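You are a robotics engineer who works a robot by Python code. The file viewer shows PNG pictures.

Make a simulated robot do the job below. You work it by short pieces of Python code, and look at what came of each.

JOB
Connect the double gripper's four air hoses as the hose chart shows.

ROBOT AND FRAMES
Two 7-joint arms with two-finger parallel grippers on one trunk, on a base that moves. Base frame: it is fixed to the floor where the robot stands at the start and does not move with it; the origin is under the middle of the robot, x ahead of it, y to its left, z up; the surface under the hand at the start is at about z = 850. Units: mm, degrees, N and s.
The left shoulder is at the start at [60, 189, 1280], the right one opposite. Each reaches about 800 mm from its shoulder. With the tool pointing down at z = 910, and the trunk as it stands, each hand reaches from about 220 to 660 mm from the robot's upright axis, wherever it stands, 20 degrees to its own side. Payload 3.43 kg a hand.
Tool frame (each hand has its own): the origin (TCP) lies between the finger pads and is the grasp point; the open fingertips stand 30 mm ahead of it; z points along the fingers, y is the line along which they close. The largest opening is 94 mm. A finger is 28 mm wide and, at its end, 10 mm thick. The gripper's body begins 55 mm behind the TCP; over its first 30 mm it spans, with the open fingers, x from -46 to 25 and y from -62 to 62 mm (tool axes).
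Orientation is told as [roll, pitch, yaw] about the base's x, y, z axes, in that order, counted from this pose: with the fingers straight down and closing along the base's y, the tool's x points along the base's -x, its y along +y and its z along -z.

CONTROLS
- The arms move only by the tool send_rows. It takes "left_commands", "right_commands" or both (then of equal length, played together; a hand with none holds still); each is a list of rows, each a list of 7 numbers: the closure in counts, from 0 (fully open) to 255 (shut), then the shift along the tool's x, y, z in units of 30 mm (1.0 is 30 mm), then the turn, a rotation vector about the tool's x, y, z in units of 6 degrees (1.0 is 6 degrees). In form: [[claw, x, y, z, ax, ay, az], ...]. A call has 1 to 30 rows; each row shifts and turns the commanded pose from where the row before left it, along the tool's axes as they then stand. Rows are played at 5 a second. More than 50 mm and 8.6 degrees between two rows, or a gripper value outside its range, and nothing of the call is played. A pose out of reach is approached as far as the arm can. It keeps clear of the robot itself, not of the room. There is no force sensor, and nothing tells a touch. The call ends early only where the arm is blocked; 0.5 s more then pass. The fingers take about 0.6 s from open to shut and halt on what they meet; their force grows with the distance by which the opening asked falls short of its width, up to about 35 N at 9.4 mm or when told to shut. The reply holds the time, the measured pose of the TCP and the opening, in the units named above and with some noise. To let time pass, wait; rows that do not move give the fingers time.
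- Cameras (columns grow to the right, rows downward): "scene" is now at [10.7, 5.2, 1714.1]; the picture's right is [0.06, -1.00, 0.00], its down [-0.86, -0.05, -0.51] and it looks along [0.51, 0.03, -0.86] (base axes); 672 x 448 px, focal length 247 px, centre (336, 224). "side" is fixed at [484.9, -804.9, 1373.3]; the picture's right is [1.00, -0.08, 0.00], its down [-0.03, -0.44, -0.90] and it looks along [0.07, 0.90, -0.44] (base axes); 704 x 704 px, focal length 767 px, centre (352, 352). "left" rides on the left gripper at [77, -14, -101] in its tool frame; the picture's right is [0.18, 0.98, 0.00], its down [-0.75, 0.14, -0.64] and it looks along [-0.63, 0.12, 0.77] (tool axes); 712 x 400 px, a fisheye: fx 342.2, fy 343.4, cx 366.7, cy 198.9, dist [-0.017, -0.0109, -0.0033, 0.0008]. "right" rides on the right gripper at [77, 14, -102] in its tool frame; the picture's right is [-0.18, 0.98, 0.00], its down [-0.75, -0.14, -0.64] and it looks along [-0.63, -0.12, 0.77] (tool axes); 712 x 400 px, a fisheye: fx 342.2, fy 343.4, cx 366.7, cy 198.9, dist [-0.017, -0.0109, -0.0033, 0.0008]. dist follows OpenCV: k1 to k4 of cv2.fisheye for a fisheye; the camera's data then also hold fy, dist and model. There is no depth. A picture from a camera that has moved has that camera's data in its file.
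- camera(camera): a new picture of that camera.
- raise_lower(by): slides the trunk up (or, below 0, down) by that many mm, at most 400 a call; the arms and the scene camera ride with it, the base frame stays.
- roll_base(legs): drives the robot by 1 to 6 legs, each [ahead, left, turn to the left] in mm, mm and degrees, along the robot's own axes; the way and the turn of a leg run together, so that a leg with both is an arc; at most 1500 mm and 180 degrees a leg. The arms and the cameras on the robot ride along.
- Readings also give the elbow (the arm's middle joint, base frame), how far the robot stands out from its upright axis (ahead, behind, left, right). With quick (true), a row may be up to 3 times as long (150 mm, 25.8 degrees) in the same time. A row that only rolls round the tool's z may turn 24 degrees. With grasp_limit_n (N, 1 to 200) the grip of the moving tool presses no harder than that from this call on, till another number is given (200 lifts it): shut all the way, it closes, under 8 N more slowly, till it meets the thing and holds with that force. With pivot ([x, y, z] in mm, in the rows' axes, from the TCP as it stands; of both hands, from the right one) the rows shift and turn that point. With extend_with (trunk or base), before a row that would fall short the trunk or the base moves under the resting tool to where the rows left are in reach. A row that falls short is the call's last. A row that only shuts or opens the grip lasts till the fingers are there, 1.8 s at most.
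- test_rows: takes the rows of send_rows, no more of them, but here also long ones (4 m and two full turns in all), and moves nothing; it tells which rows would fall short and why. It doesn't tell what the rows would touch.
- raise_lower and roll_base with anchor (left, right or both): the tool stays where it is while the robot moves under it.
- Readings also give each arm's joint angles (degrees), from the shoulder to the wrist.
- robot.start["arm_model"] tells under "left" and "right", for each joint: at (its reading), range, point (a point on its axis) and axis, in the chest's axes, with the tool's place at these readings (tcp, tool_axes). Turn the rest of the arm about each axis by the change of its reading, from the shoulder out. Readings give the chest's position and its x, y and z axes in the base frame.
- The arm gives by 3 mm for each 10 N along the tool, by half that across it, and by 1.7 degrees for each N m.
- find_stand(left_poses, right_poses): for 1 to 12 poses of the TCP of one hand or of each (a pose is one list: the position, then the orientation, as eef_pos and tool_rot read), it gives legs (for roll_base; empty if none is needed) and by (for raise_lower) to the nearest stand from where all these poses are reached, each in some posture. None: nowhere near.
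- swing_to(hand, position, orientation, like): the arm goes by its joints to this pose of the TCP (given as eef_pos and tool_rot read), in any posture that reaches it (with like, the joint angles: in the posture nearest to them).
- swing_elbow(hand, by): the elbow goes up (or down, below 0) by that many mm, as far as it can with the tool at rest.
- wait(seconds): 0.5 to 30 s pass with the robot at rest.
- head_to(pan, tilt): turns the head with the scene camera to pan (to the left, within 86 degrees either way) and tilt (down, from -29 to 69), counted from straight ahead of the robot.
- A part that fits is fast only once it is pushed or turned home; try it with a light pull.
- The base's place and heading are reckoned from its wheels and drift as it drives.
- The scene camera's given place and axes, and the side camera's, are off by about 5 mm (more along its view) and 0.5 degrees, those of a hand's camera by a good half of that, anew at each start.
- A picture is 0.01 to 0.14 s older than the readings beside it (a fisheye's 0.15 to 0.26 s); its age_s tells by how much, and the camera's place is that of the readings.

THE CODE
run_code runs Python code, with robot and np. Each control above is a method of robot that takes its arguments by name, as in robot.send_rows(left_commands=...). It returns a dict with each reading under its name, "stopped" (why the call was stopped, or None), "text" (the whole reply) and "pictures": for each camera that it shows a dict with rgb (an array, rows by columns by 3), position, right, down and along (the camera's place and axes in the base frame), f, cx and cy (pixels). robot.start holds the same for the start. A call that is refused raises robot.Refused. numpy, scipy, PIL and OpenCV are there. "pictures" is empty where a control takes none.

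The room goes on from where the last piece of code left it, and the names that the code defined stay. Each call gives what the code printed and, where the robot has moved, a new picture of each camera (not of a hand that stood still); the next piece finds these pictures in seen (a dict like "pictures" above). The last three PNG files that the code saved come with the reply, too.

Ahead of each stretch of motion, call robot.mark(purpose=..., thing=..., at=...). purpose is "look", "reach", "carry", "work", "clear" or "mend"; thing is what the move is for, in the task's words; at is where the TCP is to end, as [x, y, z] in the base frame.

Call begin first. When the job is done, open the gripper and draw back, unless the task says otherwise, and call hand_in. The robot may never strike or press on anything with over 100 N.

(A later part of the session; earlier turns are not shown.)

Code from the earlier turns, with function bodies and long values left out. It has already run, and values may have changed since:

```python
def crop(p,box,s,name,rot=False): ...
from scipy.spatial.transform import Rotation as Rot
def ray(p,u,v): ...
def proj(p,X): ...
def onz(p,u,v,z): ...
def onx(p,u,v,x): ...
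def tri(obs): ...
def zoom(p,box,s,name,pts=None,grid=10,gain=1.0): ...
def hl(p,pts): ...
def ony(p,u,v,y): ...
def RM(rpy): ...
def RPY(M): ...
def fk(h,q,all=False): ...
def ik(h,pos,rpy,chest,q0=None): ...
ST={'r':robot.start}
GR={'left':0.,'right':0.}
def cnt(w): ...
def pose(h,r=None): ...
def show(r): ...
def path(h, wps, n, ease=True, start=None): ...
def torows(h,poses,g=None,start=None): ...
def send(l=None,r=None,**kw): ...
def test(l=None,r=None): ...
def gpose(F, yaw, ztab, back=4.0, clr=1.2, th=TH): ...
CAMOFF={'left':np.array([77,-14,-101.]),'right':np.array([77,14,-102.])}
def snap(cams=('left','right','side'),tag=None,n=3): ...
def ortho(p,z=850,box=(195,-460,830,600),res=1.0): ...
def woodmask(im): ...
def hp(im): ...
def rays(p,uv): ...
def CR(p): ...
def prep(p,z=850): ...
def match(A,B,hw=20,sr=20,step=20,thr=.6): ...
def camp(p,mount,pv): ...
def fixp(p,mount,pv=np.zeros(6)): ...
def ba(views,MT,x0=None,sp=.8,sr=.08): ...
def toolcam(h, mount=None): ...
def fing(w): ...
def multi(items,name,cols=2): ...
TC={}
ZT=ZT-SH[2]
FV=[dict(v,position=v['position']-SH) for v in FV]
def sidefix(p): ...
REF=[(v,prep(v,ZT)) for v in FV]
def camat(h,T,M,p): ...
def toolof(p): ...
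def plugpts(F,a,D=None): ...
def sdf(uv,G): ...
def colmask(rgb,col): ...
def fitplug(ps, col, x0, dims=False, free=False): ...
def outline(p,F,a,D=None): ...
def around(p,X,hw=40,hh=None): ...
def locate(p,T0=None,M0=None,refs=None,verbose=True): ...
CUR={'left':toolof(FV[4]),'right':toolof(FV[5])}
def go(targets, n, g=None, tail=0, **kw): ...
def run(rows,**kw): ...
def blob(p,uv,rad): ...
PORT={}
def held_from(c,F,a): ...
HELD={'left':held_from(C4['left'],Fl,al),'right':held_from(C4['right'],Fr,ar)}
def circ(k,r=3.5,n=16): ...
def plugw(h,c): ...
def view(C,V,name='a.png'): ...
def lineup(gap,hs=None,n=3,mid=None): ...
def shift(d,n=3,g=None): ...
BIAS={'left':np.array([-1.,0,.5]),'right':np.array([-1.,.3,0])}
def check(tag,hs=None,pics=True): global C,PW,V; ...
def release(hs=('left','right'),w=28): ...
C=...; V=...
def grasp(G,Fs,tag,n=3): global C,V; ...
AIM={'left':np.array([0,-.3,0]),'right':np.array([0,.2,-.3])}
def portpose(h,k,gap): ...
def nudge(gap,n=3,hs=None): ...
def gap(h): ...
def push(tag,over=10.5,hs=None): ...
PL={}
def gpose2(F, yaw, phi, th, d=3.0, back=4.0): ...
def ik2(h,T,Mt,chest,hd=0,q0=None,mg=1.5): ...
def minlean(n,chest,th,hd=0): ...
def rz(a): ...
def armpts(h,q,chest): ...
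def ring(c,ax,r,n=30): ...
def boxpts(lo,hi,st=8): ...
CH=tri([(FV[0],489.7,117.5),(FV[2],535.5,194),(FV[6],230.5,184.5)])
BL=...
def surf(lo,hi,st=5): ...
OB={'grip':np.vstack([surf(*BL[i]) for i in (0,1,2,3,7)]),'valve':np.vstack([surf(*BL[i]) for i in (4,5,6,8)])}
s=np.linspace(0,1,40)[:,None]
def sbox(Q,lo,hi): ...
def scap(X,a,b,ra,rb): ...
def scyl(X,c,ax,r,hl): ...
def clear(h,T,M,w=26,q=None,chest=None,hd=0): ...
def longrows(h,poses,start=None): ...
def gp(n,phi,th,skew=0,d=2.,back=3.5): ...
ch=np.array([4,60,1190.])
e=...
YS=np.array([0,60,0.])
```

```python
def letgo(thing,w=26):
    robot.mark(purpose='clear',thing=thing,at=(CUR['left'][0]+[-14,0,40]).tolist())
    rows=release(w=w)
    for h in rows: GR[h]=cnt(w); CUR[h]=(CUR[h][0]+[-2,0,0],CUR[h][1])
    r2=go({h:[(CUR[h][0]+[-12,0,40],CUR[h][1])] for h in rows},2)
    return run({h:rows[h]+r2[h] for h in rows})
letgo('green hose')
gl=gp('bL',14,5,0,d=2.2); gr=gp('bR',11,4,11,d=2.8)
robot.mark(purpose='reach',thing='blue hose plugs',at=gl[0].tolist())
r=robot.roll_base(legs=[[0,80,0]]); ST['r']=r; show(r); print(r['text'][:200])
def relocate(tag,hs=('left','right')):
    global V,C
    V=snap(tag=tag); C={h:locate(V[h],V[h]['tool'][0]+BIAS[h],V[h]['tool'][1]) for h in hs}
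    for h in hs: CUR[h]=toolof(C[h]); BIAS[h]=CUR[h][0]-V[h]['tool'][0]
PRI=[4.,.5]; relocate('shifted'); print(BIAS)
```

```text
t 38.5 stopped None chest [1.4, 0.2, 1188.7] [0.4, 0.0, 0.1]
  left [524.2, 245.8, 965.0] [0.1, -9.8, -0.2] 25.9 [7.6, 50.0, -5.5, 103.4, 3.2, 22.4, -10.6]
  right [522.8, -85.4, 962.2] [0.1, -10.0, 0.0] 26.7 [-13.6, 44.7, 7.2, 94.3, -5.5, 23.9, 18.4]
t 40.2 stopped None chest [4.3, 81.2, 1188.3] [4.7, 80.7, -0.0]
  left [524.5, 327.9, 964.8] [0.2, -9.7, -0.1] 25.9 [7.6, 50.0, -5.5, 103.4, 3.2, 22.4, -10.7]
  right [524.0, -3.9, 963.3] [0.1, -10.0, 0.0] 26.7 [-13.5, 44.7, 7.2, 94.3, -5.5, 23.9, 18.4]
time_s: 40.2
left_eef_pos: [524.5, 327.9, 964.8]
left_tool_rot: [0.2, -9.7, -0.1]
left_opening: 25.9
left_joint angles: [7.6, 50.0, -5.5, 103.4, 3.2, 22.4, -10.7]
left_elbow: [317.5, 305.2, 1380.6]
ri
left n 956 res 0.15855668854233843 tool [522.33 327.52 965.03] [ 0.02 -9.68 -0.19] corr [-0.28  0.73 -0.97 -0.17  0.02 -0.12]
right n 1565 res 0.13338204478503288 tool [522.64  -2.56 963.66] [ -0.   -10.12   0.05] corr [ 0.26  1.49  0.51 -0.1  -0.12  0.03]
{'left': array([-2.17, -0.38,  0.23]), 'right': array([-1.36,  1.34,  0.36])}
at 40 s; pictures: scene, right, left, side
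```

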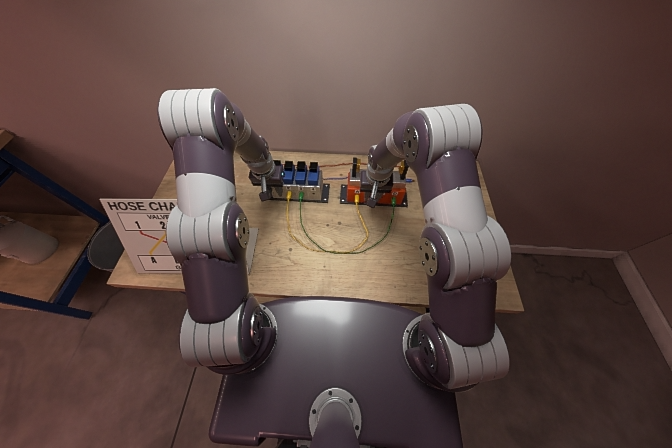

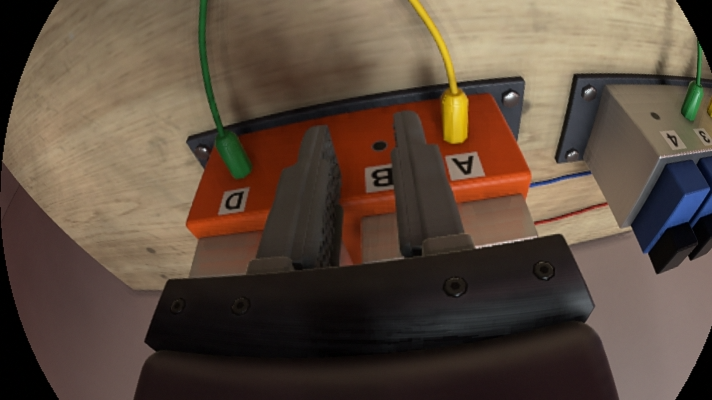

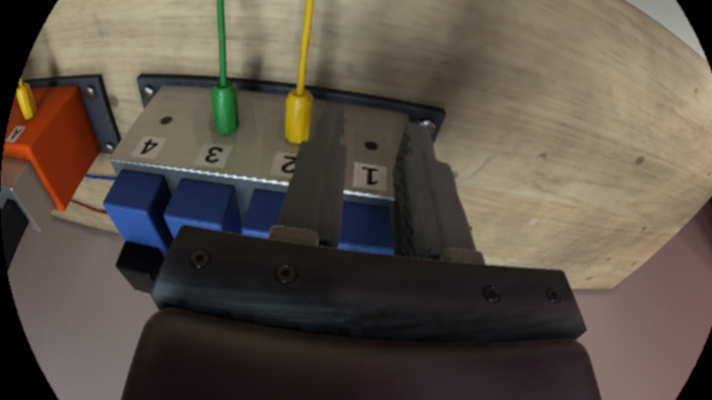

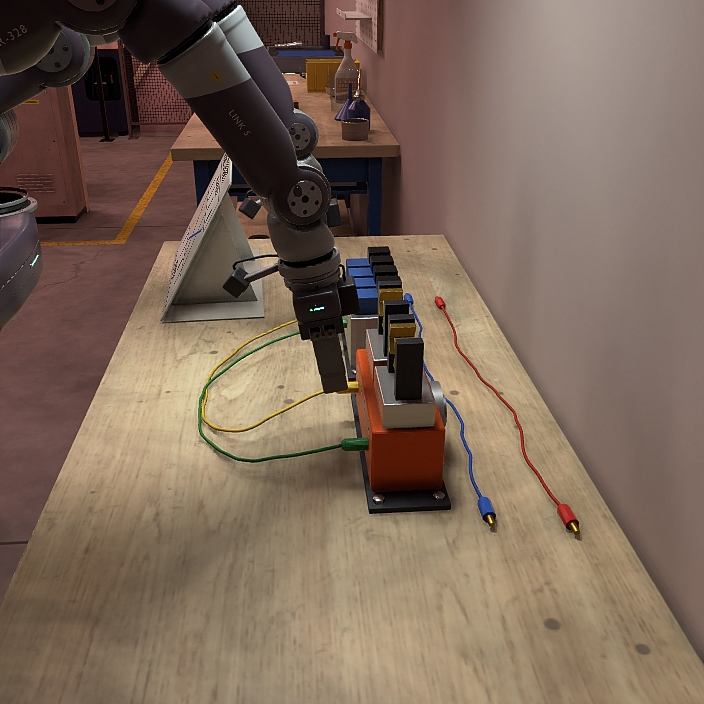

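```python
def simulate(rows,w=27,step=1,verbose=False,dz=0):
    ch=np.array(ST['r']['chest position'])+[0,0,dz]
    for h,rs in rows.items():
        p,M=CUR[h]; q=np.array(ST['r'][h+'_joint angles']); out=[]
        for i,r in enumerate(rs):
            for k in range(2):
                p=p+M@(np.array(r[1:4])*15) if False else p
            p0,M0=p,M; d=np.array(r[1:4])*30; wv=np.radians(np.array(r[4:])*6)
            pm,Mm=p0+M0@d/2,M0@Rot.from_rotvec(wv/2).as_matrix()
            p,M=p0+M0@d,M0@Rot.from_rotvec(wv).as_matrix()
            q,e=ik2(h,p,M,ch,q0=q); c=min(clear(h,p,M,w,q,ch)[0],clear(h,pm,Mm,w)[0]); out.append((c,i,round(e,1)))
            if verbose: print(h,i,p.round(),q.round(),round(e,1),c)
        print(h,sorted(out)[:4],'max ik err',max(o[2] for o in out))
def back(G,d): return (G[0]-d*G[1][:,2],G[1])
def Mlean(yaw,phi,th): return gpose2([0,0],yaw,phi,th)[1]
rows=go({'left':[([528,375,1005],Mlean(28,3,12),4.),([585,435,1000],Mlean(65,14,10),5.),(back(gl,55)[0]+[-3,8,0],Mlean(90,17,5),5.),(*back(gl,10),3.)],
         'right':[([515,-150,985],Mlean(-15,2,10),4.5),([560,-240,965],Mlean(-45,10,8),3.5),([645,-222,935],Mlean(-76,13,4),3.5),(back(gr,25)[0]+[0,-12,0],gr[1],3.5),(*back(gr,10),2.)]},24,cnt(28))
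simulate(rows,verbose=True); t=test(rows['left'],rows['right'])
```

```text
left 0 [522. 331. 970.] [  8.  49.  -5. 104.   3.  22.  -9.] 0.0 (17.7, 'fing', 'valve')
left 1 [523. 338. 978.] [  9.  48.  -6. 104.   3.  23.  -5.] 0.0 (18.7, 'fing', 'valve')
left 2 [523. 347. 989.] [ 10.  47.  -6. 105.   2.  23.   0.] 0.0 (15.8, 'fing', 'valve')
left 3 [525. 356. 997.] [ 11.  47.  -7. 105.   1.  24.   5.] 0.0 (14.1, 'fing', 'valve')
left 4 [ 526.  365. 1003.] [ 12.  46.  -7. 104.   0.  25.  11.] 0.0 (14.2, 'fing', 'valve')
left 5 [ 528.  374. 1005.] [ 13.  46.  -7. 104.  -1.  25.  16.] 0.0 (16.2, 'fing', 'valve')
left 6 [ 531.  384. 1005.] [ 14.  47.  -7. 103.   1.  25.  19.] 0.0 (21.1, 'fing', 'valve')
left 7 [ 538.  396. 1005.] [ 15.  48.  -8. 101.   2.  25.  22.] 0.0 (24.8, 'fing', 'valve')
left 8 [ 546.  408. 1004.] [17. 50. -8. 99.  3. 26. 26.] 0.0 (29.0, 'fing', 'valve')
left 9 [ 557.  419. 1003.] [18. 52. -9. 96.  4. 26. 30.] 0.0 (39.5, 'fing', 'valve')
left 10 [ 568.  428. 1002.] [18. 54. -9. 93.  5. 27. 35.] 0.0 (50.2, 'fing', 'valve')
left 11 [ 578.  434. 1001.] [ 19.  55. -10.  90.   5.  28.  40.] 0.0 (56.0, 'fing', 'valve')
left 12 [588. 435. 999.] [ 18.  57. -10.  87.   4.  29.  46.] 0.0 (60.5, 'fing', 'valve')
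left 13 [600. 434. 994.] [ 18.  60. -11.  84.   3.  30.  51.] 0.0 (62.1, 'fing', 'valve')
left 14 [613. 434. 986.] [ 17.  63. -11.  80.   2.  31.  56.] 0.0 (62.4, 'fing', 'valve')
left 15 [626. 432. 975.] [ 16.  66. -12.  75.   1.  33.  61.] 0.0 (61.2, 'fing', 'valve')
left 16 [639. 431. 963.] [ 16.  70. -12.  70.   1.  34.  66.] 0.0 (56.8, 'cam', 'valve')
left 17 [649. 430. 951.] [ 15.  74. -13.  66.  -0.  36.  71.] 0.0 (45.8, 'cam', 'valve')
left 18 [657. 428. 940.] [ 15.  77. -13.  62.  -1.  37.  76.] 0.0 (36.0, 'cam', 'valve')
left 19 [662. 427. 929.] [ 14.  80. -13.  57.  -1.  39.  77.] 0.0 (27.8, 'cam', 'valve')
left 20 [667. 426. 918.] [ 14.  84. -14.  53.  -2.  41.  78.] 0.0 (20.6, 'cam', 'valve')
left 21 [670. 425. 907.] [ 14.  87. -14.  47.  -2.  44.  78.] 0.0 (15.3, 'cam', 'valve')
left 22 [672. 425. 898.] [ 14.  90. -15.  43.  -2.  46.  79.] 0.0 (12.8, 'cam', 'valve')
left 23 [672. 424. 894.] [ 14.  92. -15.  41.  -2.  47.  79.] 0.0 (12.1, 'cam', 'valve')
left [((12.1, 'cam', 'valve'), 23, np.float64(0.0)), ((12.8, 'cam', 'valve'), 22, np.float64(0.0)), ((14.1, 'fing', 'valve'), 3, np.float64(0.0)), ((14.2, 'fing', 'valve'), 4, np.float64(0.0))] max ik err 0.0
right 0 [521. -14. 967.] [-13.  44.   8.  96.  -6.  23.  19.] 0.0 (18.5, 'fing', 'grip')
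right 1 [519. -35. 972.] [-10.  42.   8.  97.  -5.  23.  17.] 0.0 (20.7, 'fing', 'grip')
right 2 [517. -61. 977.] [-7. 41.  8. 99. -4. 23. 15.] 0.0 (24.1, 'fing', 'grip')
right 3 [516. -87. 981.] [ -3.  40.   8. 100.  -2.  22.  14.] 0.0 (27.0, 'fing', 'grip')
right 4 [ 515. -111.  983.] [  0.  39.   8. 100.  -1.  23.  12.] 0.0 (29.0, 'fing', 'grip')
right 5 [ 515. -134.  985.] [  3.  39.   8. 100.  -0.  23.  10.] 0.0 (30.0, 'fing', 'grip')
right 6 [ 515. -156.  985.] [  6.  39.   8. 100.   1.  23.   9.] 0.0 (30.3, 'fing', 'grip')
right 7 [ 520. -181.  983.] [10. 41.  7. 98.  5. 23. 10.] 0.0 (40.0, 'fing', 'grip')
right 8 [ 530. -207.  978.] [13. 43.  7. 95.  7. 25. 11.] 0.0 (55.9, 'fing', 'grip')
right 9 [ 542. -228.  973.] [16. 47.  6. 90.  9. 26. 13.] 0.0 (70.2, 'fing', 'grip')
right 10 [ 556. -239.  967.] [17. 50.  5. 87. 10. 28. 18.] 0.0 (81.1, 'body', 'grip')
right 11 [ 570. -239.  961.] [16. 53.  3. 83.  9. 29. 26.] 0.0 (82.1, 'body', 'grip')
right 12 [ 591. -237.  955.] [15. 57.  2. 78.  8. 31. 35.] 0.0 (56.2, 'cam', 'grip')
right 13 [ 613. -233.  948.] [14. 62. -0. 71.  6. 34. 45.] 0.0 (30.1, 'cam', 'grip')
right 14 [ 633. -228.  941.] [13. 67. -2. 65.  4. 37. 54.] 0.0 (15.7, 'cam', 'grip')
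right 15 [ 645. -222.  935.] [12. 71. -3. 60.  3. 39. 63.] 0.0 (7.0, 'cam', 'grip')
right 16 [ 653. -212.  929.] [10. 73. -4. 57.  2. 41. 65.] 0.0 (-0.4, 'cam', 'grip')
right 17 [ 659. -198.  923.] [ 9. 76. -5. 54.  1. 43. 68.] 0.0 (-2.4, 'cam', 'grip')
right 18 [ 665. -182.  917.] [ 7. 78. -6. 51. -0. 44. 71.] 0.0 (3.2, 'cam', 'grip')
right 19 [ 668. -170.  911.] [ 6. 80. -6. 48. -1. 46. 74.] 0.0 (9.3, 'cam', 'grip')
right 20 [ 670. -162.  906.] [ 5. 82. -7. 46. -1. 47. 75.] 0.0 (13.5, 'cam', 'grip')
right 21 [ 672. -157.  900.] [ 4. 83. -7. 45. -1. 47. 76.] 0.0 (14.1, 'fing', 'grip')
right 22 [ 672. -154.  896.] [ 4. 84. -7. 44. -1. 47. 76.] 0.0 (10.7, 'fing', 'grip')
right 23 [ 672. -153.  893.] [ 4. 84. -7. 44. -1. 47. 76.] 0.0 (9.8, 'fing', 'grip')
right [((-2.4, 'cam', 'grip'), 17, np.float64(0.0)), ((-0.4, 'cam', 'grip'), 16, np.float64(0.0)), ((3.2, 'cam', 'grip'), 18, np.float64(0.0)), ((7.0, 'cam', 'grip'), 15, np.float64(0.0))] max ik err 0.0
every row is in reach
at 40 s; pictures: scene, side
```

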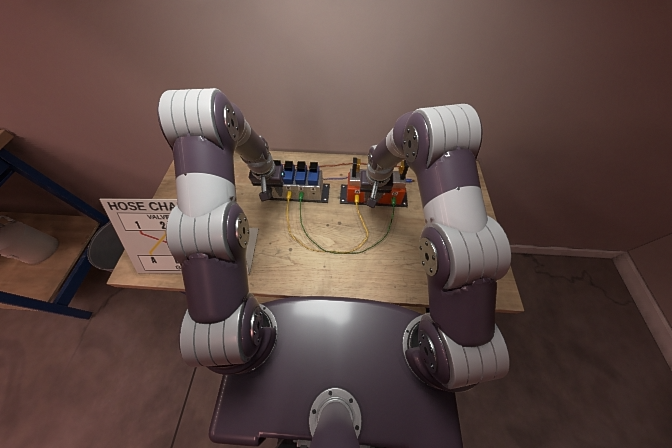

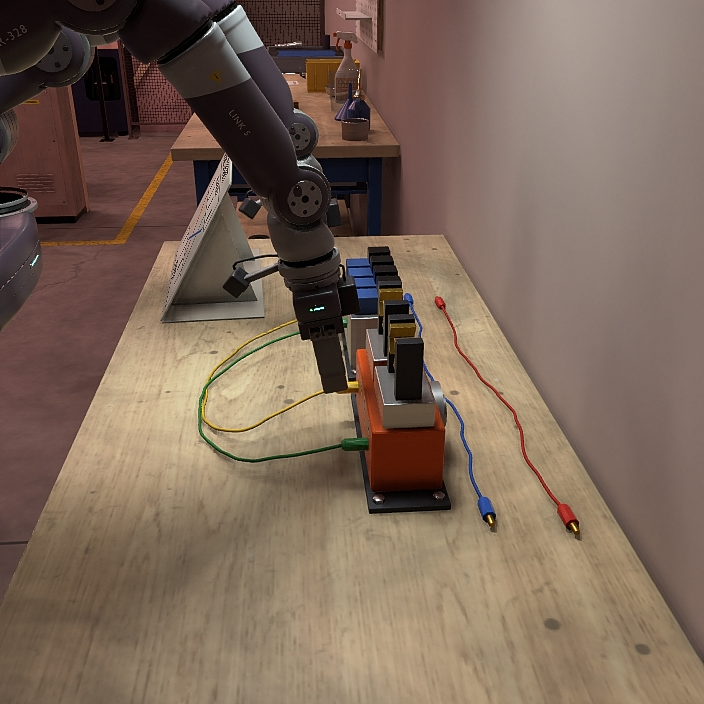

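```python
rows=go({'left':[([524,375,1005],Mlean(28,3,12),4.),([585,435,1000],Mlean(65,14,10),5.),(back(gl,55)[0]+[-1,10,0],Mlean(91,16,5),5.),(*back(gl,12),3.)],
         'right':[([515,-140,990],Mlean(-20,2,10),4.5),([565,-222,990],Mlean(-55,10,8),4.),([648,-190,970],Mlean(-90,16,4),4.),([668,-168,925],Mlean(-87,12.5,4),2.5),(*back(gr,12),2.5)]},24,cnt(28))
simulate(rows); t=test(rows['left'],rows['right'])
```

```text
left [((12.3, 'cam', 'valve'), 23, np.float64(0.0)), ((13.6, 'cam', 'valve'), 22, np.float64(0.0)), ((15.5, 'fing', 'valve'), 3, np.float64(0.0)), ((16.0, 'fing', 'valve'), 4, np.float64(0.0))] max ik err 0.0
right [((10.0, 'fing', 'grip'), 23, np.float64(0.0)), ((11.9, 'fing', 'grip'), 22, np.float64(0.0)), ((14.8, 'wrist', 'grip'), 21, np.float64(0.0)), ((18.0, 'wrist', 'grip'), 20, np.float64(0.0))] max ik err 0.0
every row is in reach
at 40 s; pictures: scene, side
```

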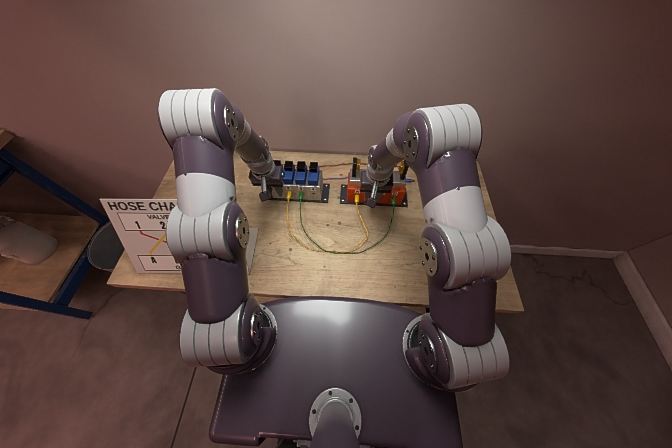

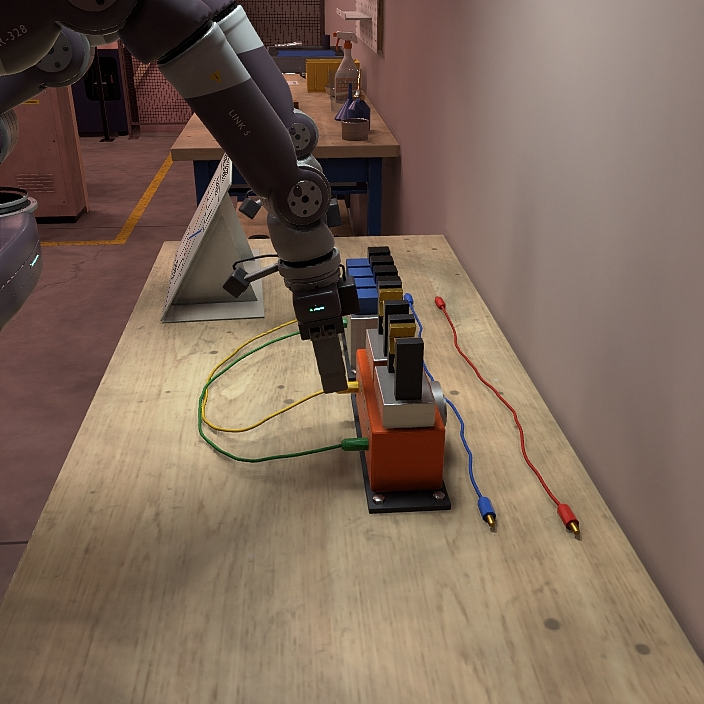

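```python
run(rows)
PRI=[2.5,.15]; relocate('b_down')
def refit(col,names):
    its=[]
    for h,n in names.items():
        x,(F,a,_)=fitplug([C[h]],col,PL[n][0]); print(n,PL[n][0][:3],'->',x[:3]); PL[n]=(x,F,a)
        its.append((C[h],around(C[h],F-8*a,70,50),5,dict(pts=outline(C[h],F,a)[::2],gain=1.5)))
    multi(its,'a.png')
refit('blue',{'left':'bL','right':'bR'})
for h in CUR: print(h,clear(h,*CUR[h],28,np.array(ST['r'][h+'_joint angles']),np.array(ST['r']['chest position']))[:5])
print(back(gl,12)[0],back(gr,12)[0])
```

```text
t 46.3 stopped None chest [3.5, 80.1, 1179.5] [4.7, 80.5, -0.0]
  left [675.1, 423.3, 894.8] [-14.1, -4.8, 91.8] 27.9 [13.6, 89.2, -13.0, 40.8, -2.1, 48.1, 78.9]
  right [675.0, -155.3, 894.4] [11.1, -4.0, -79.7] 27.7 [4.2, 81.7, -4.7, 43.4, -1.3, 47.7, 76.0]
left n 287 res 0.16884387443704024 tool [672.42 421.88 894.49] [-14.05  -4.74  91.72] corr [-0.52 -1.04 -0.54 -0.06  0.05 -0.08]
right n 181 res 0.14092932738405542 tool [ 671.84 -156.02  894.83] [ 11.06  -4.03 -79.64] corr [-1.81 -2.06  0.07 -0.04  0.03  0.05]
bL [681.35 445.24  90.61] -> [681.32 445.42  89.56]
bR [ 680.39 -172.15  -89.99] -> [ 680.44 -171.9   -89.81]
left [(12.1, 'cam', 'valve'), (30.8, 'wrist', 'valve'), (34.2, 'fing', 'valve'), (34.3, 'body', 'valve'), (61.0, 'elbow', 'chart')]
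right [(11.1, 'fing', 'grip'), (13.5, 'wrist', 'grip'), (14.2, 'body', 'grip'), (16.4, 'cam', 'grip'), (42.5, 'fore', 'grip')]
[671.99 424.03 895.46] [ 672.03 -153.28  895.38]
at 46 s; pictures: scene, right, left, side, a.png
```

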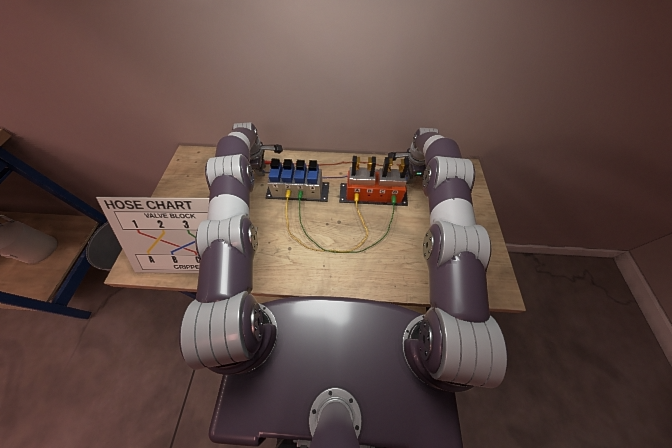

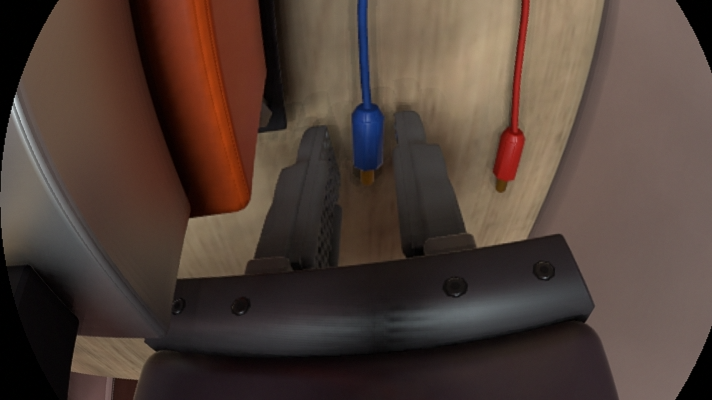

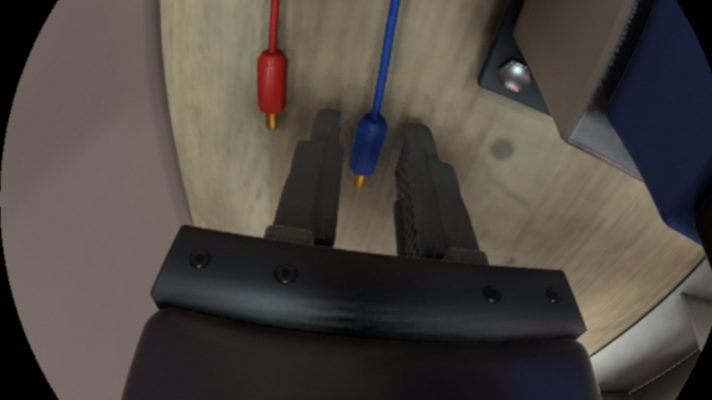

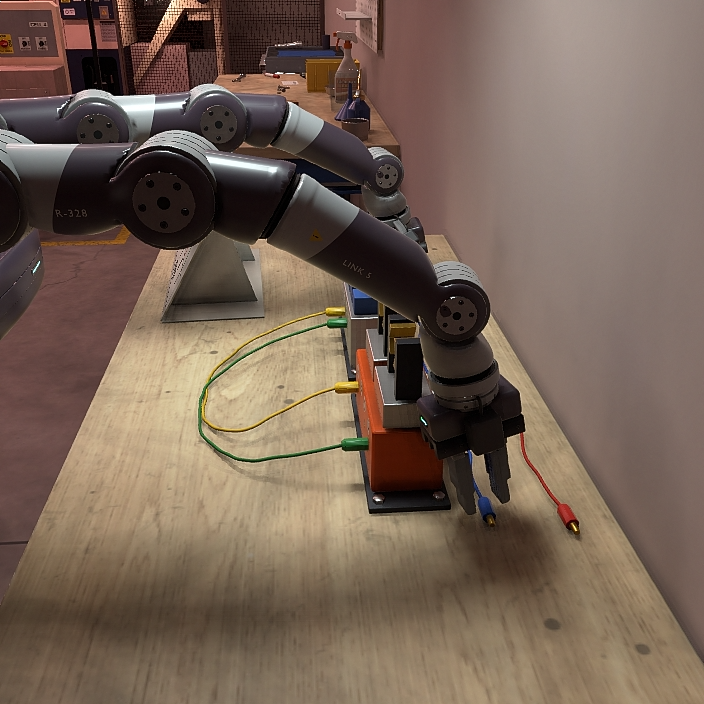

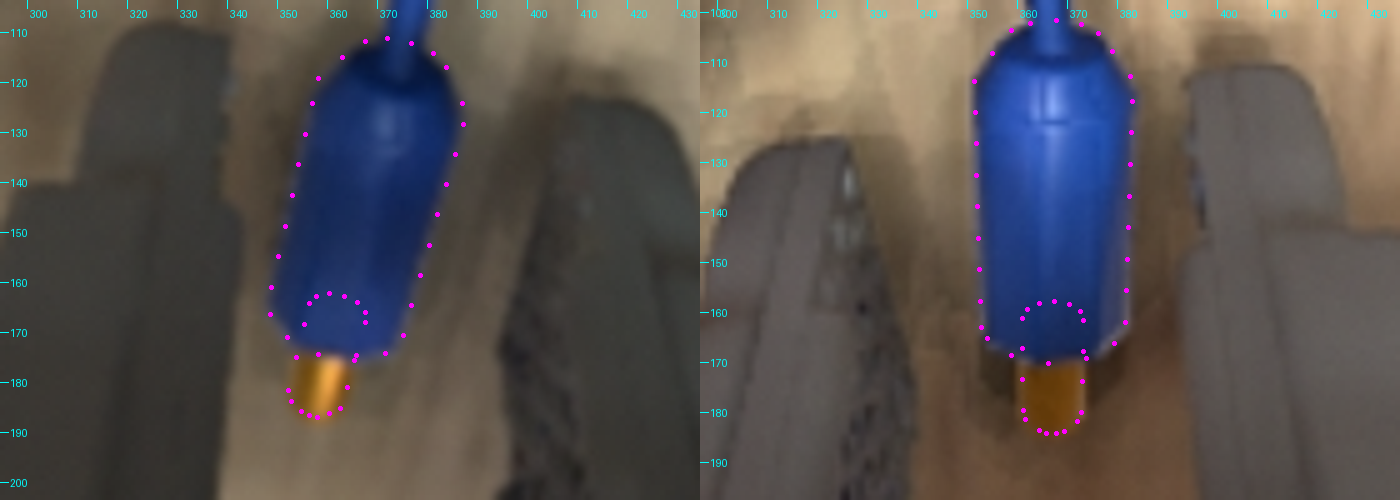

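```python
for h in C: REF.append((C[h],prep(C[h],ZT)))
x,(F,a,_)=fitplug([C['left']],'red',PL['rL'][0]); print(x[:3]); PL['rL']=(x,F,a)
x,(F,a,_)=fitplug([C['right']],'red',PL['rR'][0]); print(x[:3]); PL['rR']=(x,F,a)
def held2(c,F,a):
    T,M=toolof(c); mid=F-15*a; a2=np.cross(M[:,1],[0,0,1.]); a2/=np.linalg.norm(a2); a2*=np.sign(a2@a)
    hz=np.cross([0,0,1.],a2); mid=mid-hz*((mid-T)@M[:,1])/(hz@M[:,1])
    f=M.T@(mid+15*a2-T); b=M.T@a2; print('held',f,b,'moved',mid-(F-15*a)); return f,b
def grasp2(G,names,tag,n=3,w=20):
    global V,C
    rows=go({h:[G[h]] for h in G},n,cnt(w))
    for h in rows: rows[h]+=[[255,0,0,0,0,0,0]]
    run(rows); relocate(tag,list(G))
    for h in G: HELD[h]=held2(C[h],*PL[names[h]][1:]); print(h,'aim',G[h][0],'is',CUR[h][0])
    multi([(V[h],(300,100,440,220),6,dict(pts=outline(TC[h],*HELD[h])[::2],gain=1.7)) for h in G],'a.png')
gl=gp('bL',14,5,1,d=2.2); gr=gp('bR',11,4,10.5,d=2.8)
grasp2({'left':gl,'right':gr},{'left':'bL','right':'bR'},'b_shut',4,21)
```

```text
[732.82 426.43  92.9 ]
[ 763.38 -190.68  -87.67]
t 48.5 stopped None chest [3.1, 80.0, 1179.5] [4.7, 80.5, -0.0]
  left [675.6, 426.0, 885.1] [-14.3, -5.1, 91.7] 12.9 [13.8, 91.4, -13.0, 37.9, -2.5, 48.5, 78.8]
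  right [675.2, -152.4, 885.2] [11.0, -3.6, -80.0] 12.8 [3.9, 84.8, -5.5, 40.0, -1.1, 49.1, 76.4]
left n 404 res 0.1590073337723033 tool [672.85 425.06 885.89] [-14.29  -5.15  91.69] corr [-0.07  0.48  1.09  0.05  0.01 -0.01]
right n 53 res 0.09952925442171187 tool [ 674.29 -153.16  884.33] [ 10.95  -3.65 -79.99] corr [ 2.25 -0.04 -1.3  -0.06  0.04  0.01]
held [-17.46  -0.    31.55] [-1.   -0.    0.09] moved [-1.06 -0.01  0.  ]
left aim [674.56 425.29 883.86] is [672.85 425.06 885.89]
held [-17.96   0.    29.06] [-1.   -0.    0.06] moved [-0.02 -0.    0.  ]
right aim [ 674.45 -153.38  883.63] is [ 674.29 -153.16  884.33]
at 49 s; pictures: scene, right, left, side, a.png
```

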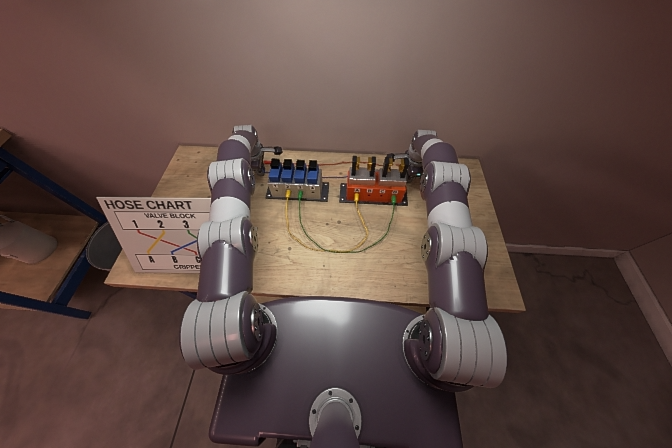

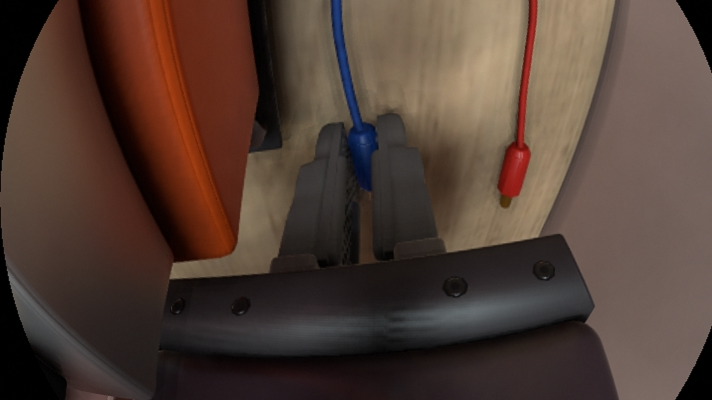

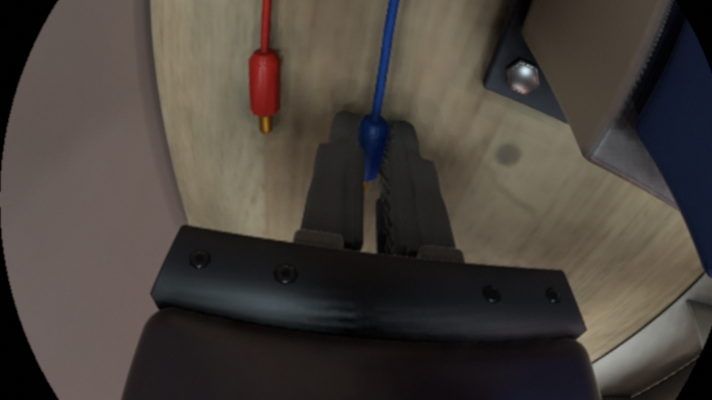

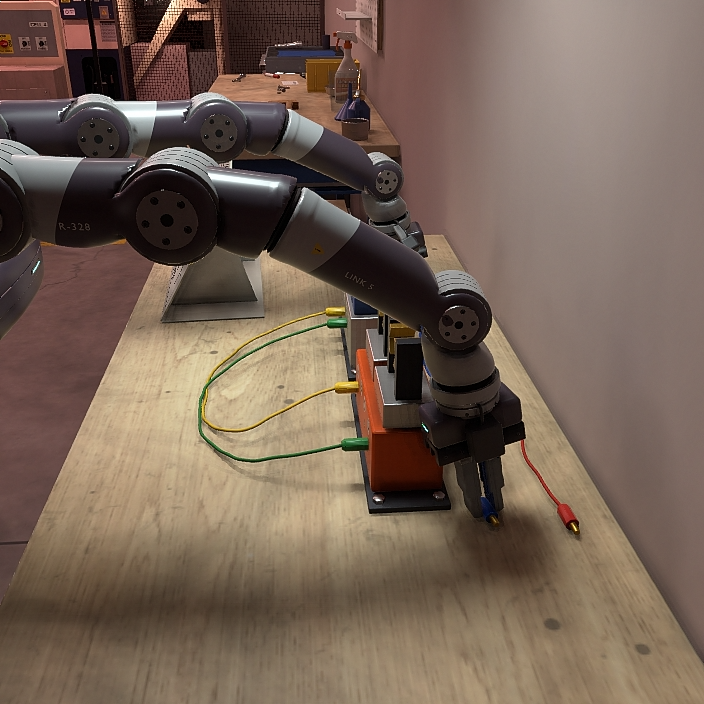

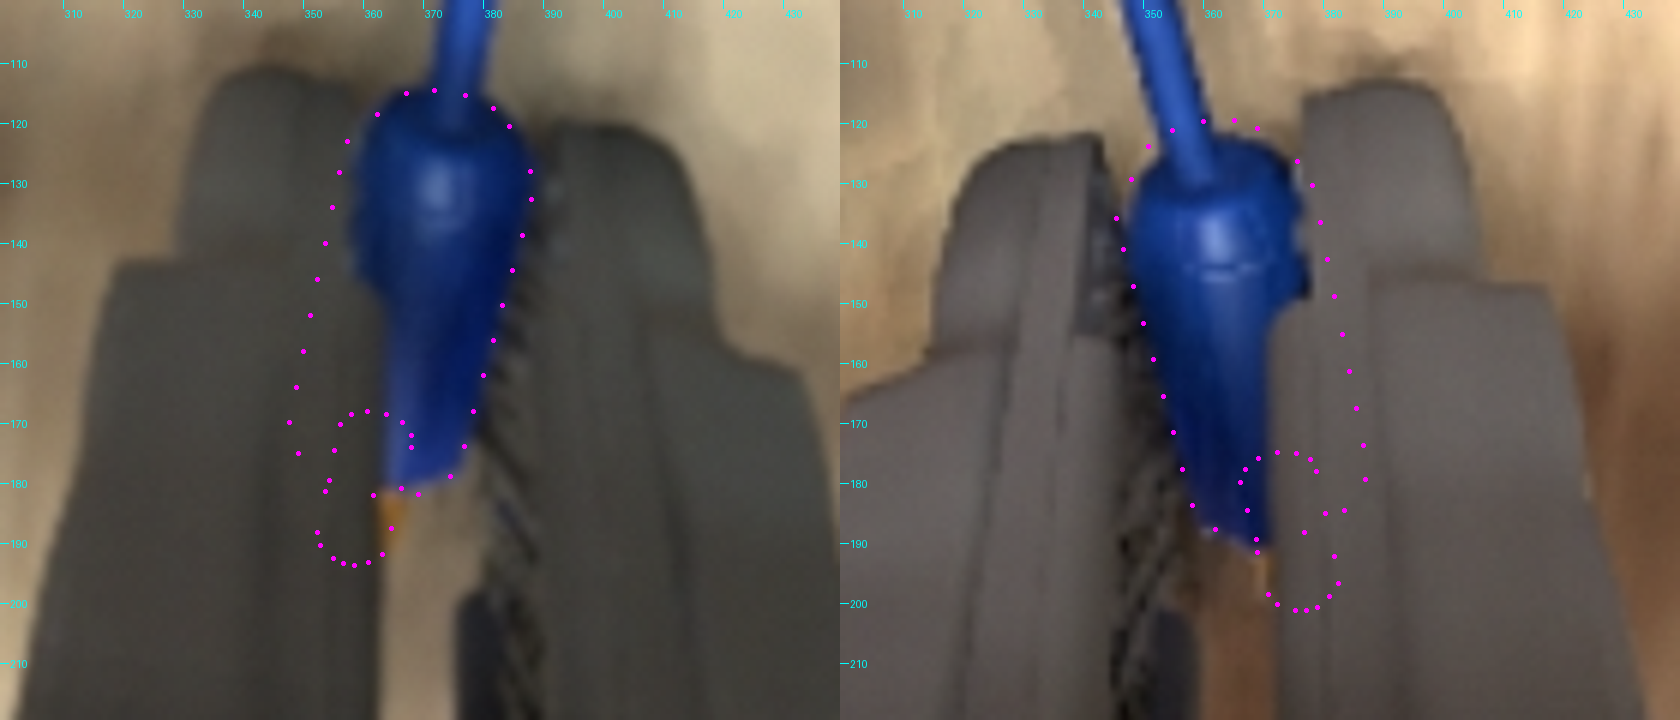

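```python
def byplug(h,F,M): return np.array(F,float)-M@HELD[h][0],M
FL=plugw('left',C['left'])[0]; FR=plugw('right',C['right'])[0]; print(FL,FR)
def liftrows(FL,FR,thl,thr,n=14):
    return go({'left':[(*byplug('left',FL+[-2,0,35],Mlean(91.5,15.5,thl)),2.),(*byplug('left',FL+[-8,-2,110],Mlean(91,22,thl)),3.),(*byplug('left',[660,FL[1]-3,1120],Mlean(90,31,thl)),5.)],
           'right':[(*byplug('right',FR+[-1,-1,35],Mlean(-87,12.5,thr)),2.),(*byplug('right',FR+[-6,1,110],Mlean(-90,20,thr)),3.),(*byplug('right',[660,FR[1]+3,1120],Mlean(-90,31,thr)),5.)]},n)
rows=liftrows(FL,FR,5,4)
simulate(rows,14); t=test(rows['left'],rows['right'])
```

```text
[680.04 445.41 857.  ] [ 683.16 -171.65  857.  ]
left [((10.4, 'cam', 'valve'), 0, np.float64(0.0)), ((11.9, 'cam', 'valve'), 1, np.float64(0.0)), ((17.8, 'cam', 'valve'), 2, np.float64(0.0)), ((28.3, 'cam', 'valve'), 3, np.float64(0.0))] max ik err 0.0
right [((9.2, 'body', 'grip'), 0, np.float64(0.0)), ((10.5, 'body', 'grip'), 1, np.float64(0.0)), ((11.2, 'body', 'grip'), 3, np.float64(0.0)), ((11.4, 'body', 'grip'), 2, np.float64(0.0))] max ik err 0.0
every row is in reach
at 49 s; pictures: scene, side
```

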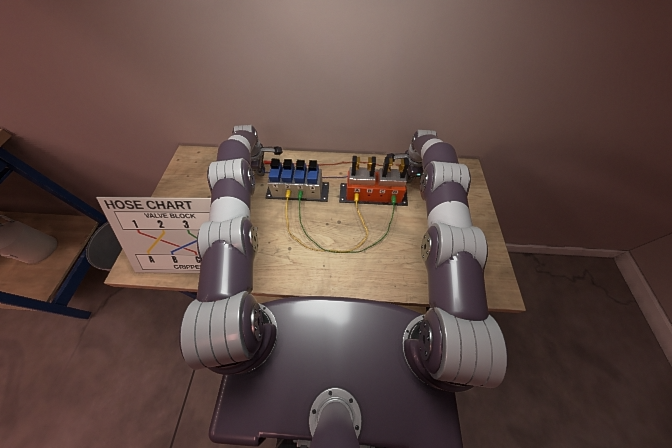

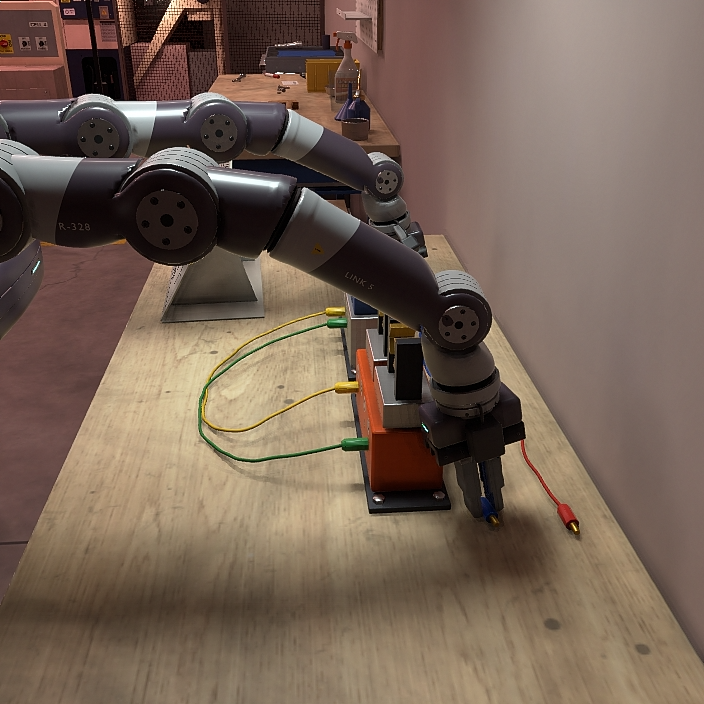

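```python
robot.mark(purpose='carry',thing='blue hose over the blocks to ports 4 and B',at=portpose('left','4',21)[0].tolist())
run(rows)
V=snap(('left','right','side','scene'),'b_up')
sd=sidefix(V['side'])
multi([(V[h],(300,100,440,220),6,dict(pts=outline(TC[h],*HELD[h])[::2],gain=1.7)) for h in CAMOFF],'a.png')
ys_=np.linspace(-130,400,12)
zoom(sd,(330,100,560,400),4,'b.png',pts=np.vstack([proj(sd,[[660,y,z] for y in ys_]) for z in (1120,1080,1040)]),grid=20,gain=1.3)
```

```text
t 52.0 stopped None chest [3.0, 80.2, 1179.5] [4.8, 80.5, -0.0]
  left [647.5, 425.2, 1143.6] [-30.8, -4.3, 92.9] 12.9 [15.9, 46.8, -11.2, 77.7, 5.3, 35.8, 72.4]
  right [648.5, -147.5, 1141.8] [31.2, -3.3, -92.4] 12.8 [3.0, 37.4, 1.0, 78.2, -4.6, 32.2, 91.7]
at 52 s; pictures: scene, right, left, side, a.png, b.png
```

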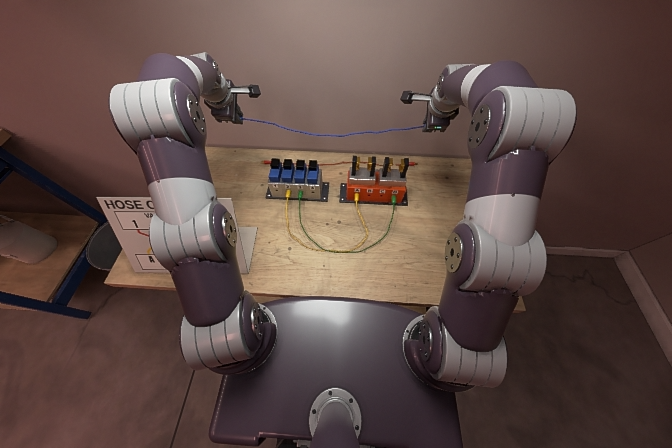

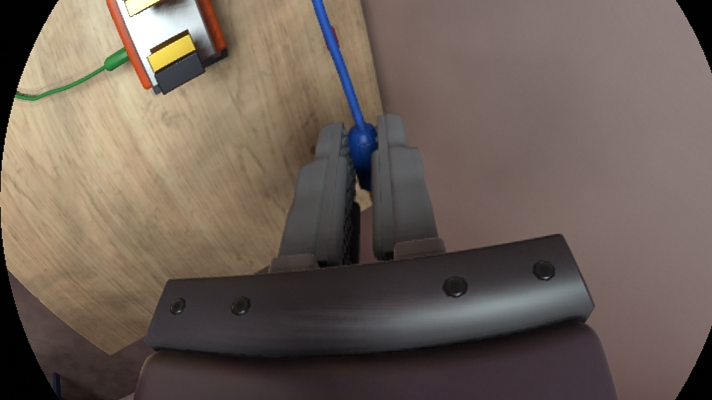

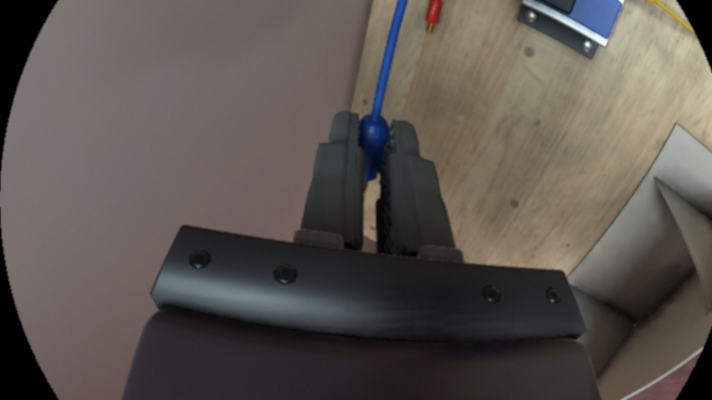

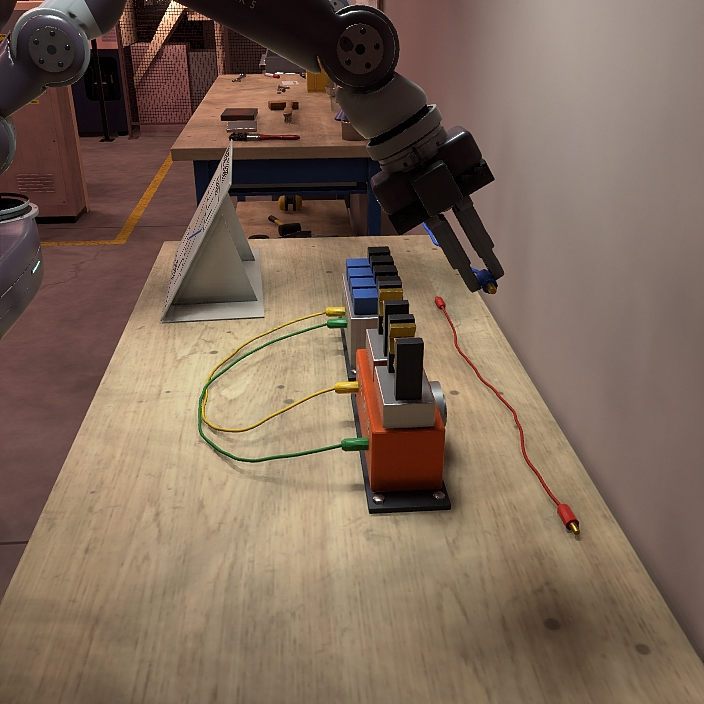

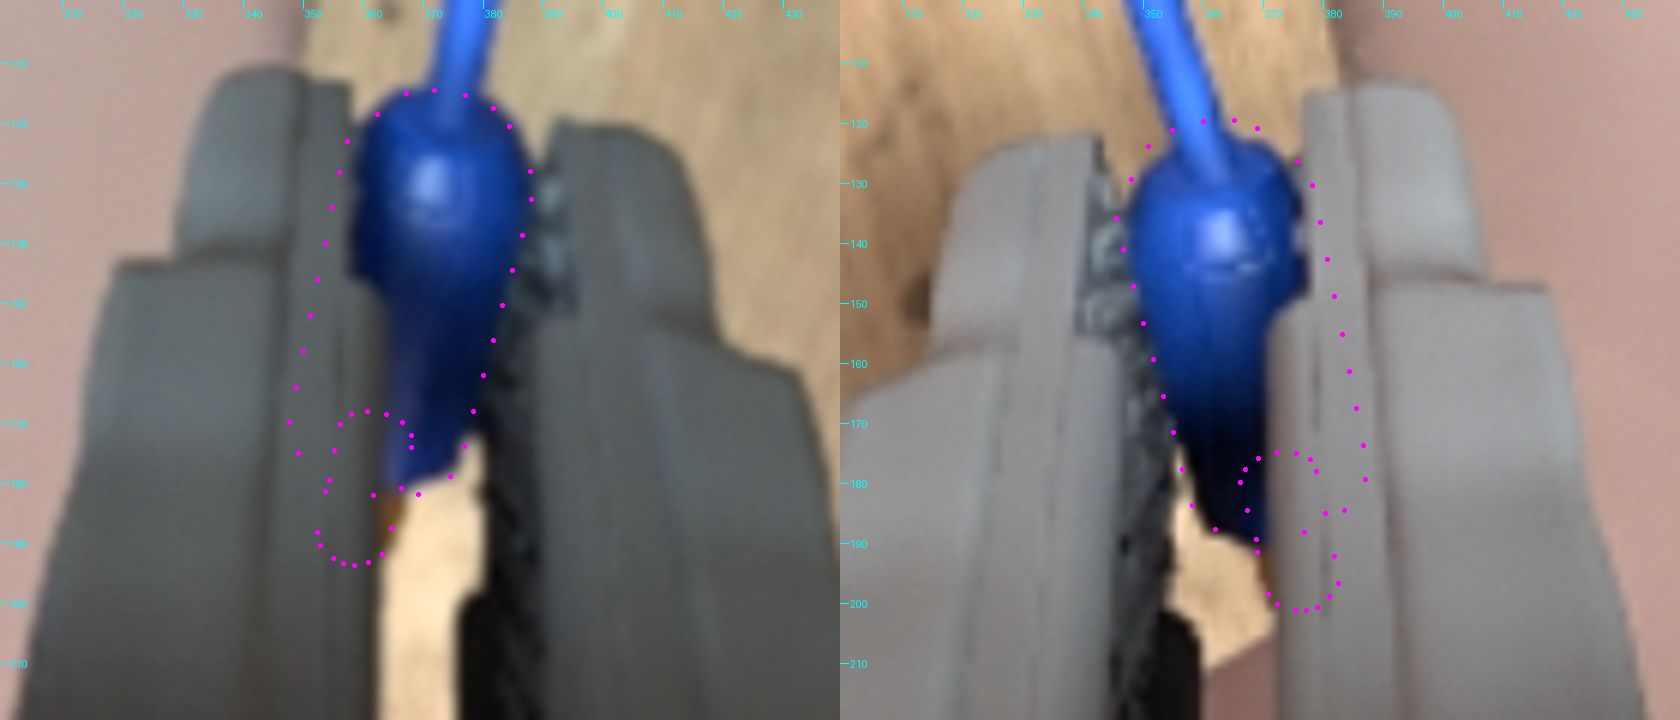

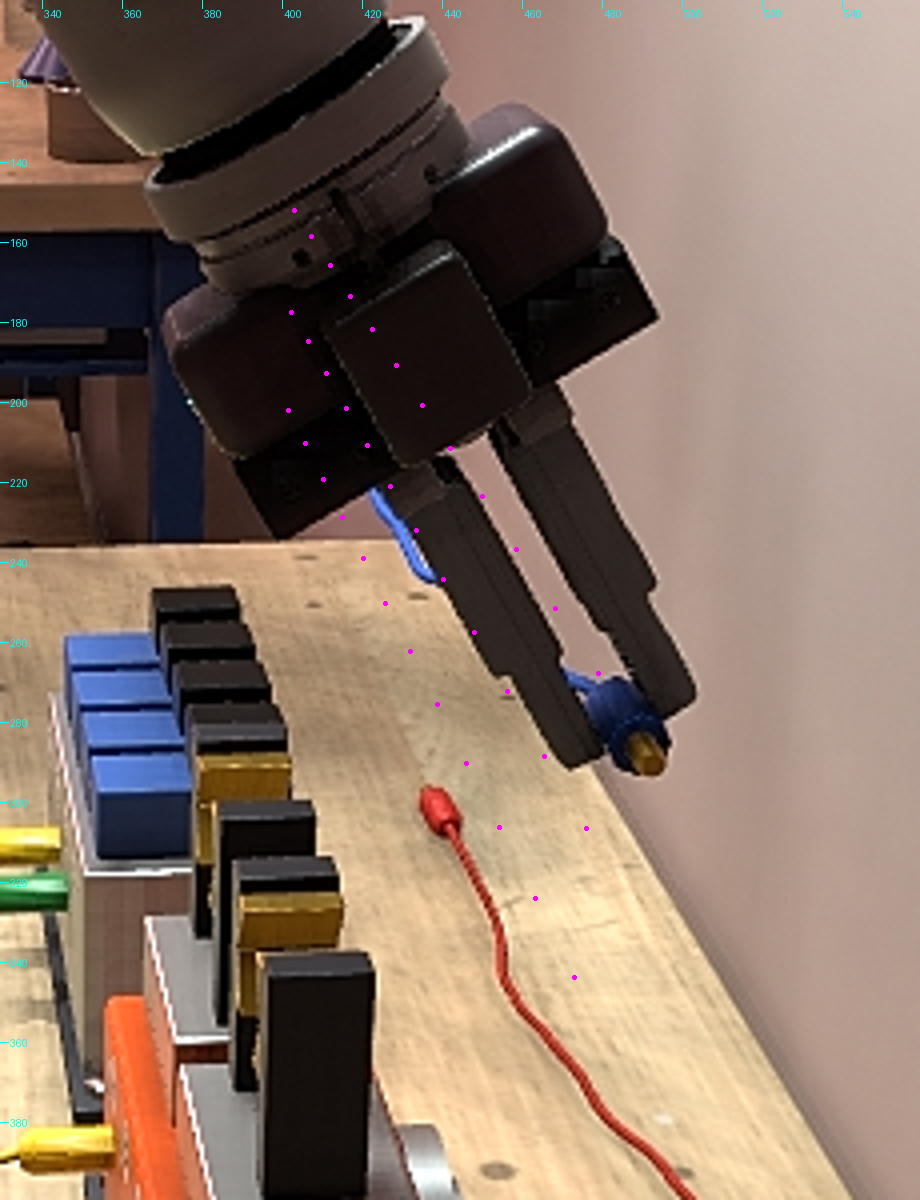

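```python
TG={'left':'4','right':'B'}; EXTRA={'left':0.5,'right':1.5}
def portpose(h,k,gap):
    f,b=HELD[h]; th=np.degrees(np.arctan2(b[2],-b[0])); M=RM([0,-th-EXTRA[h],0])
    return PORT[k]+AIM[h]-np.array([gap-13,0,0])-M@(f+13*b),M
def overrows(gap=22,n=28):
    pl=portpose('left',TG['left'],gap); pr=portpose('right',TG['right'],gap)
    yl,yr=pl[0][1],pr[0][1]; YL=(CUR['left'][0]+CUR['left'][1]@HELD['left'][0])[1]; YR=(CUR['right'][0]+CUR['right'][1]@HELD['right'][0])[1]
    return go({'left':[(*byplug('left',[535,YL-3,1118],Mlean(88,20,6)),4.),(*byplug('left',[480,.55*YL+.45*yl-12,1040],Mlean(50,8,6)),5.),(*byplug('left',[470,yl+12,935],Mlean(10,1,6)),5.5),(pl[0]+[-18,0,2],pl[1],3.),(*pl,1.5)],
               'right':[(*byplug('right',[535,YR+3,1118],Mlean(-88,20,5)),4.),(*byplug('right',[480,.55*YR+.45*yr,1040],Mlean(-50,8,5)),5.),(*byplug('right',[470,yr-12,935],Mlean(-10,1,5)),5.5),(pr[0]+[-18,0,2],pr[1],3.),(*pr,1.5)]},n)
rows=overrows(); simulate(rows,14); t=test(rows['left'],rows['right'])
print(clear('right',*portpose('right','B',0),14)[:3],clear('left',*portpose('left','4',0),14)[:3])
```

```text
left [((25.9, 'fing', 'valve'), 27, np.float64(0.0)), ((29.0, 'fing', 'valve'), 26, np.float64(0.0)), ((35.7, 'fing', 'valve'), 25, np.float64(0.0)), ((42.3, 'box', 'valve'), 24, np.float64(0.0))] max ik err 0.0
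right [((26.2, 'fing', 'grip'), 27, np.float64(0.0)), ((29.3, 'fing', 'grip'), 26, np.float64(0.0)), ((36.0, 'fing', 'grip'), 25, np.float64(0.0)), ((45.0, 'box', 'grip'), 24, np.float64(0.0))] max ik err 0.0
every row is in reach
[(4.3, 'fing', 'grip'), (6.8, 'box', 'grip'), (21.5, 'wrist', 'grip')] [(4.0, 'fing', 'valve'), (22.6, 'body', 'valve'), (24.4, 'box', 'valve')]
at 52 s; pictures: scene, side
```

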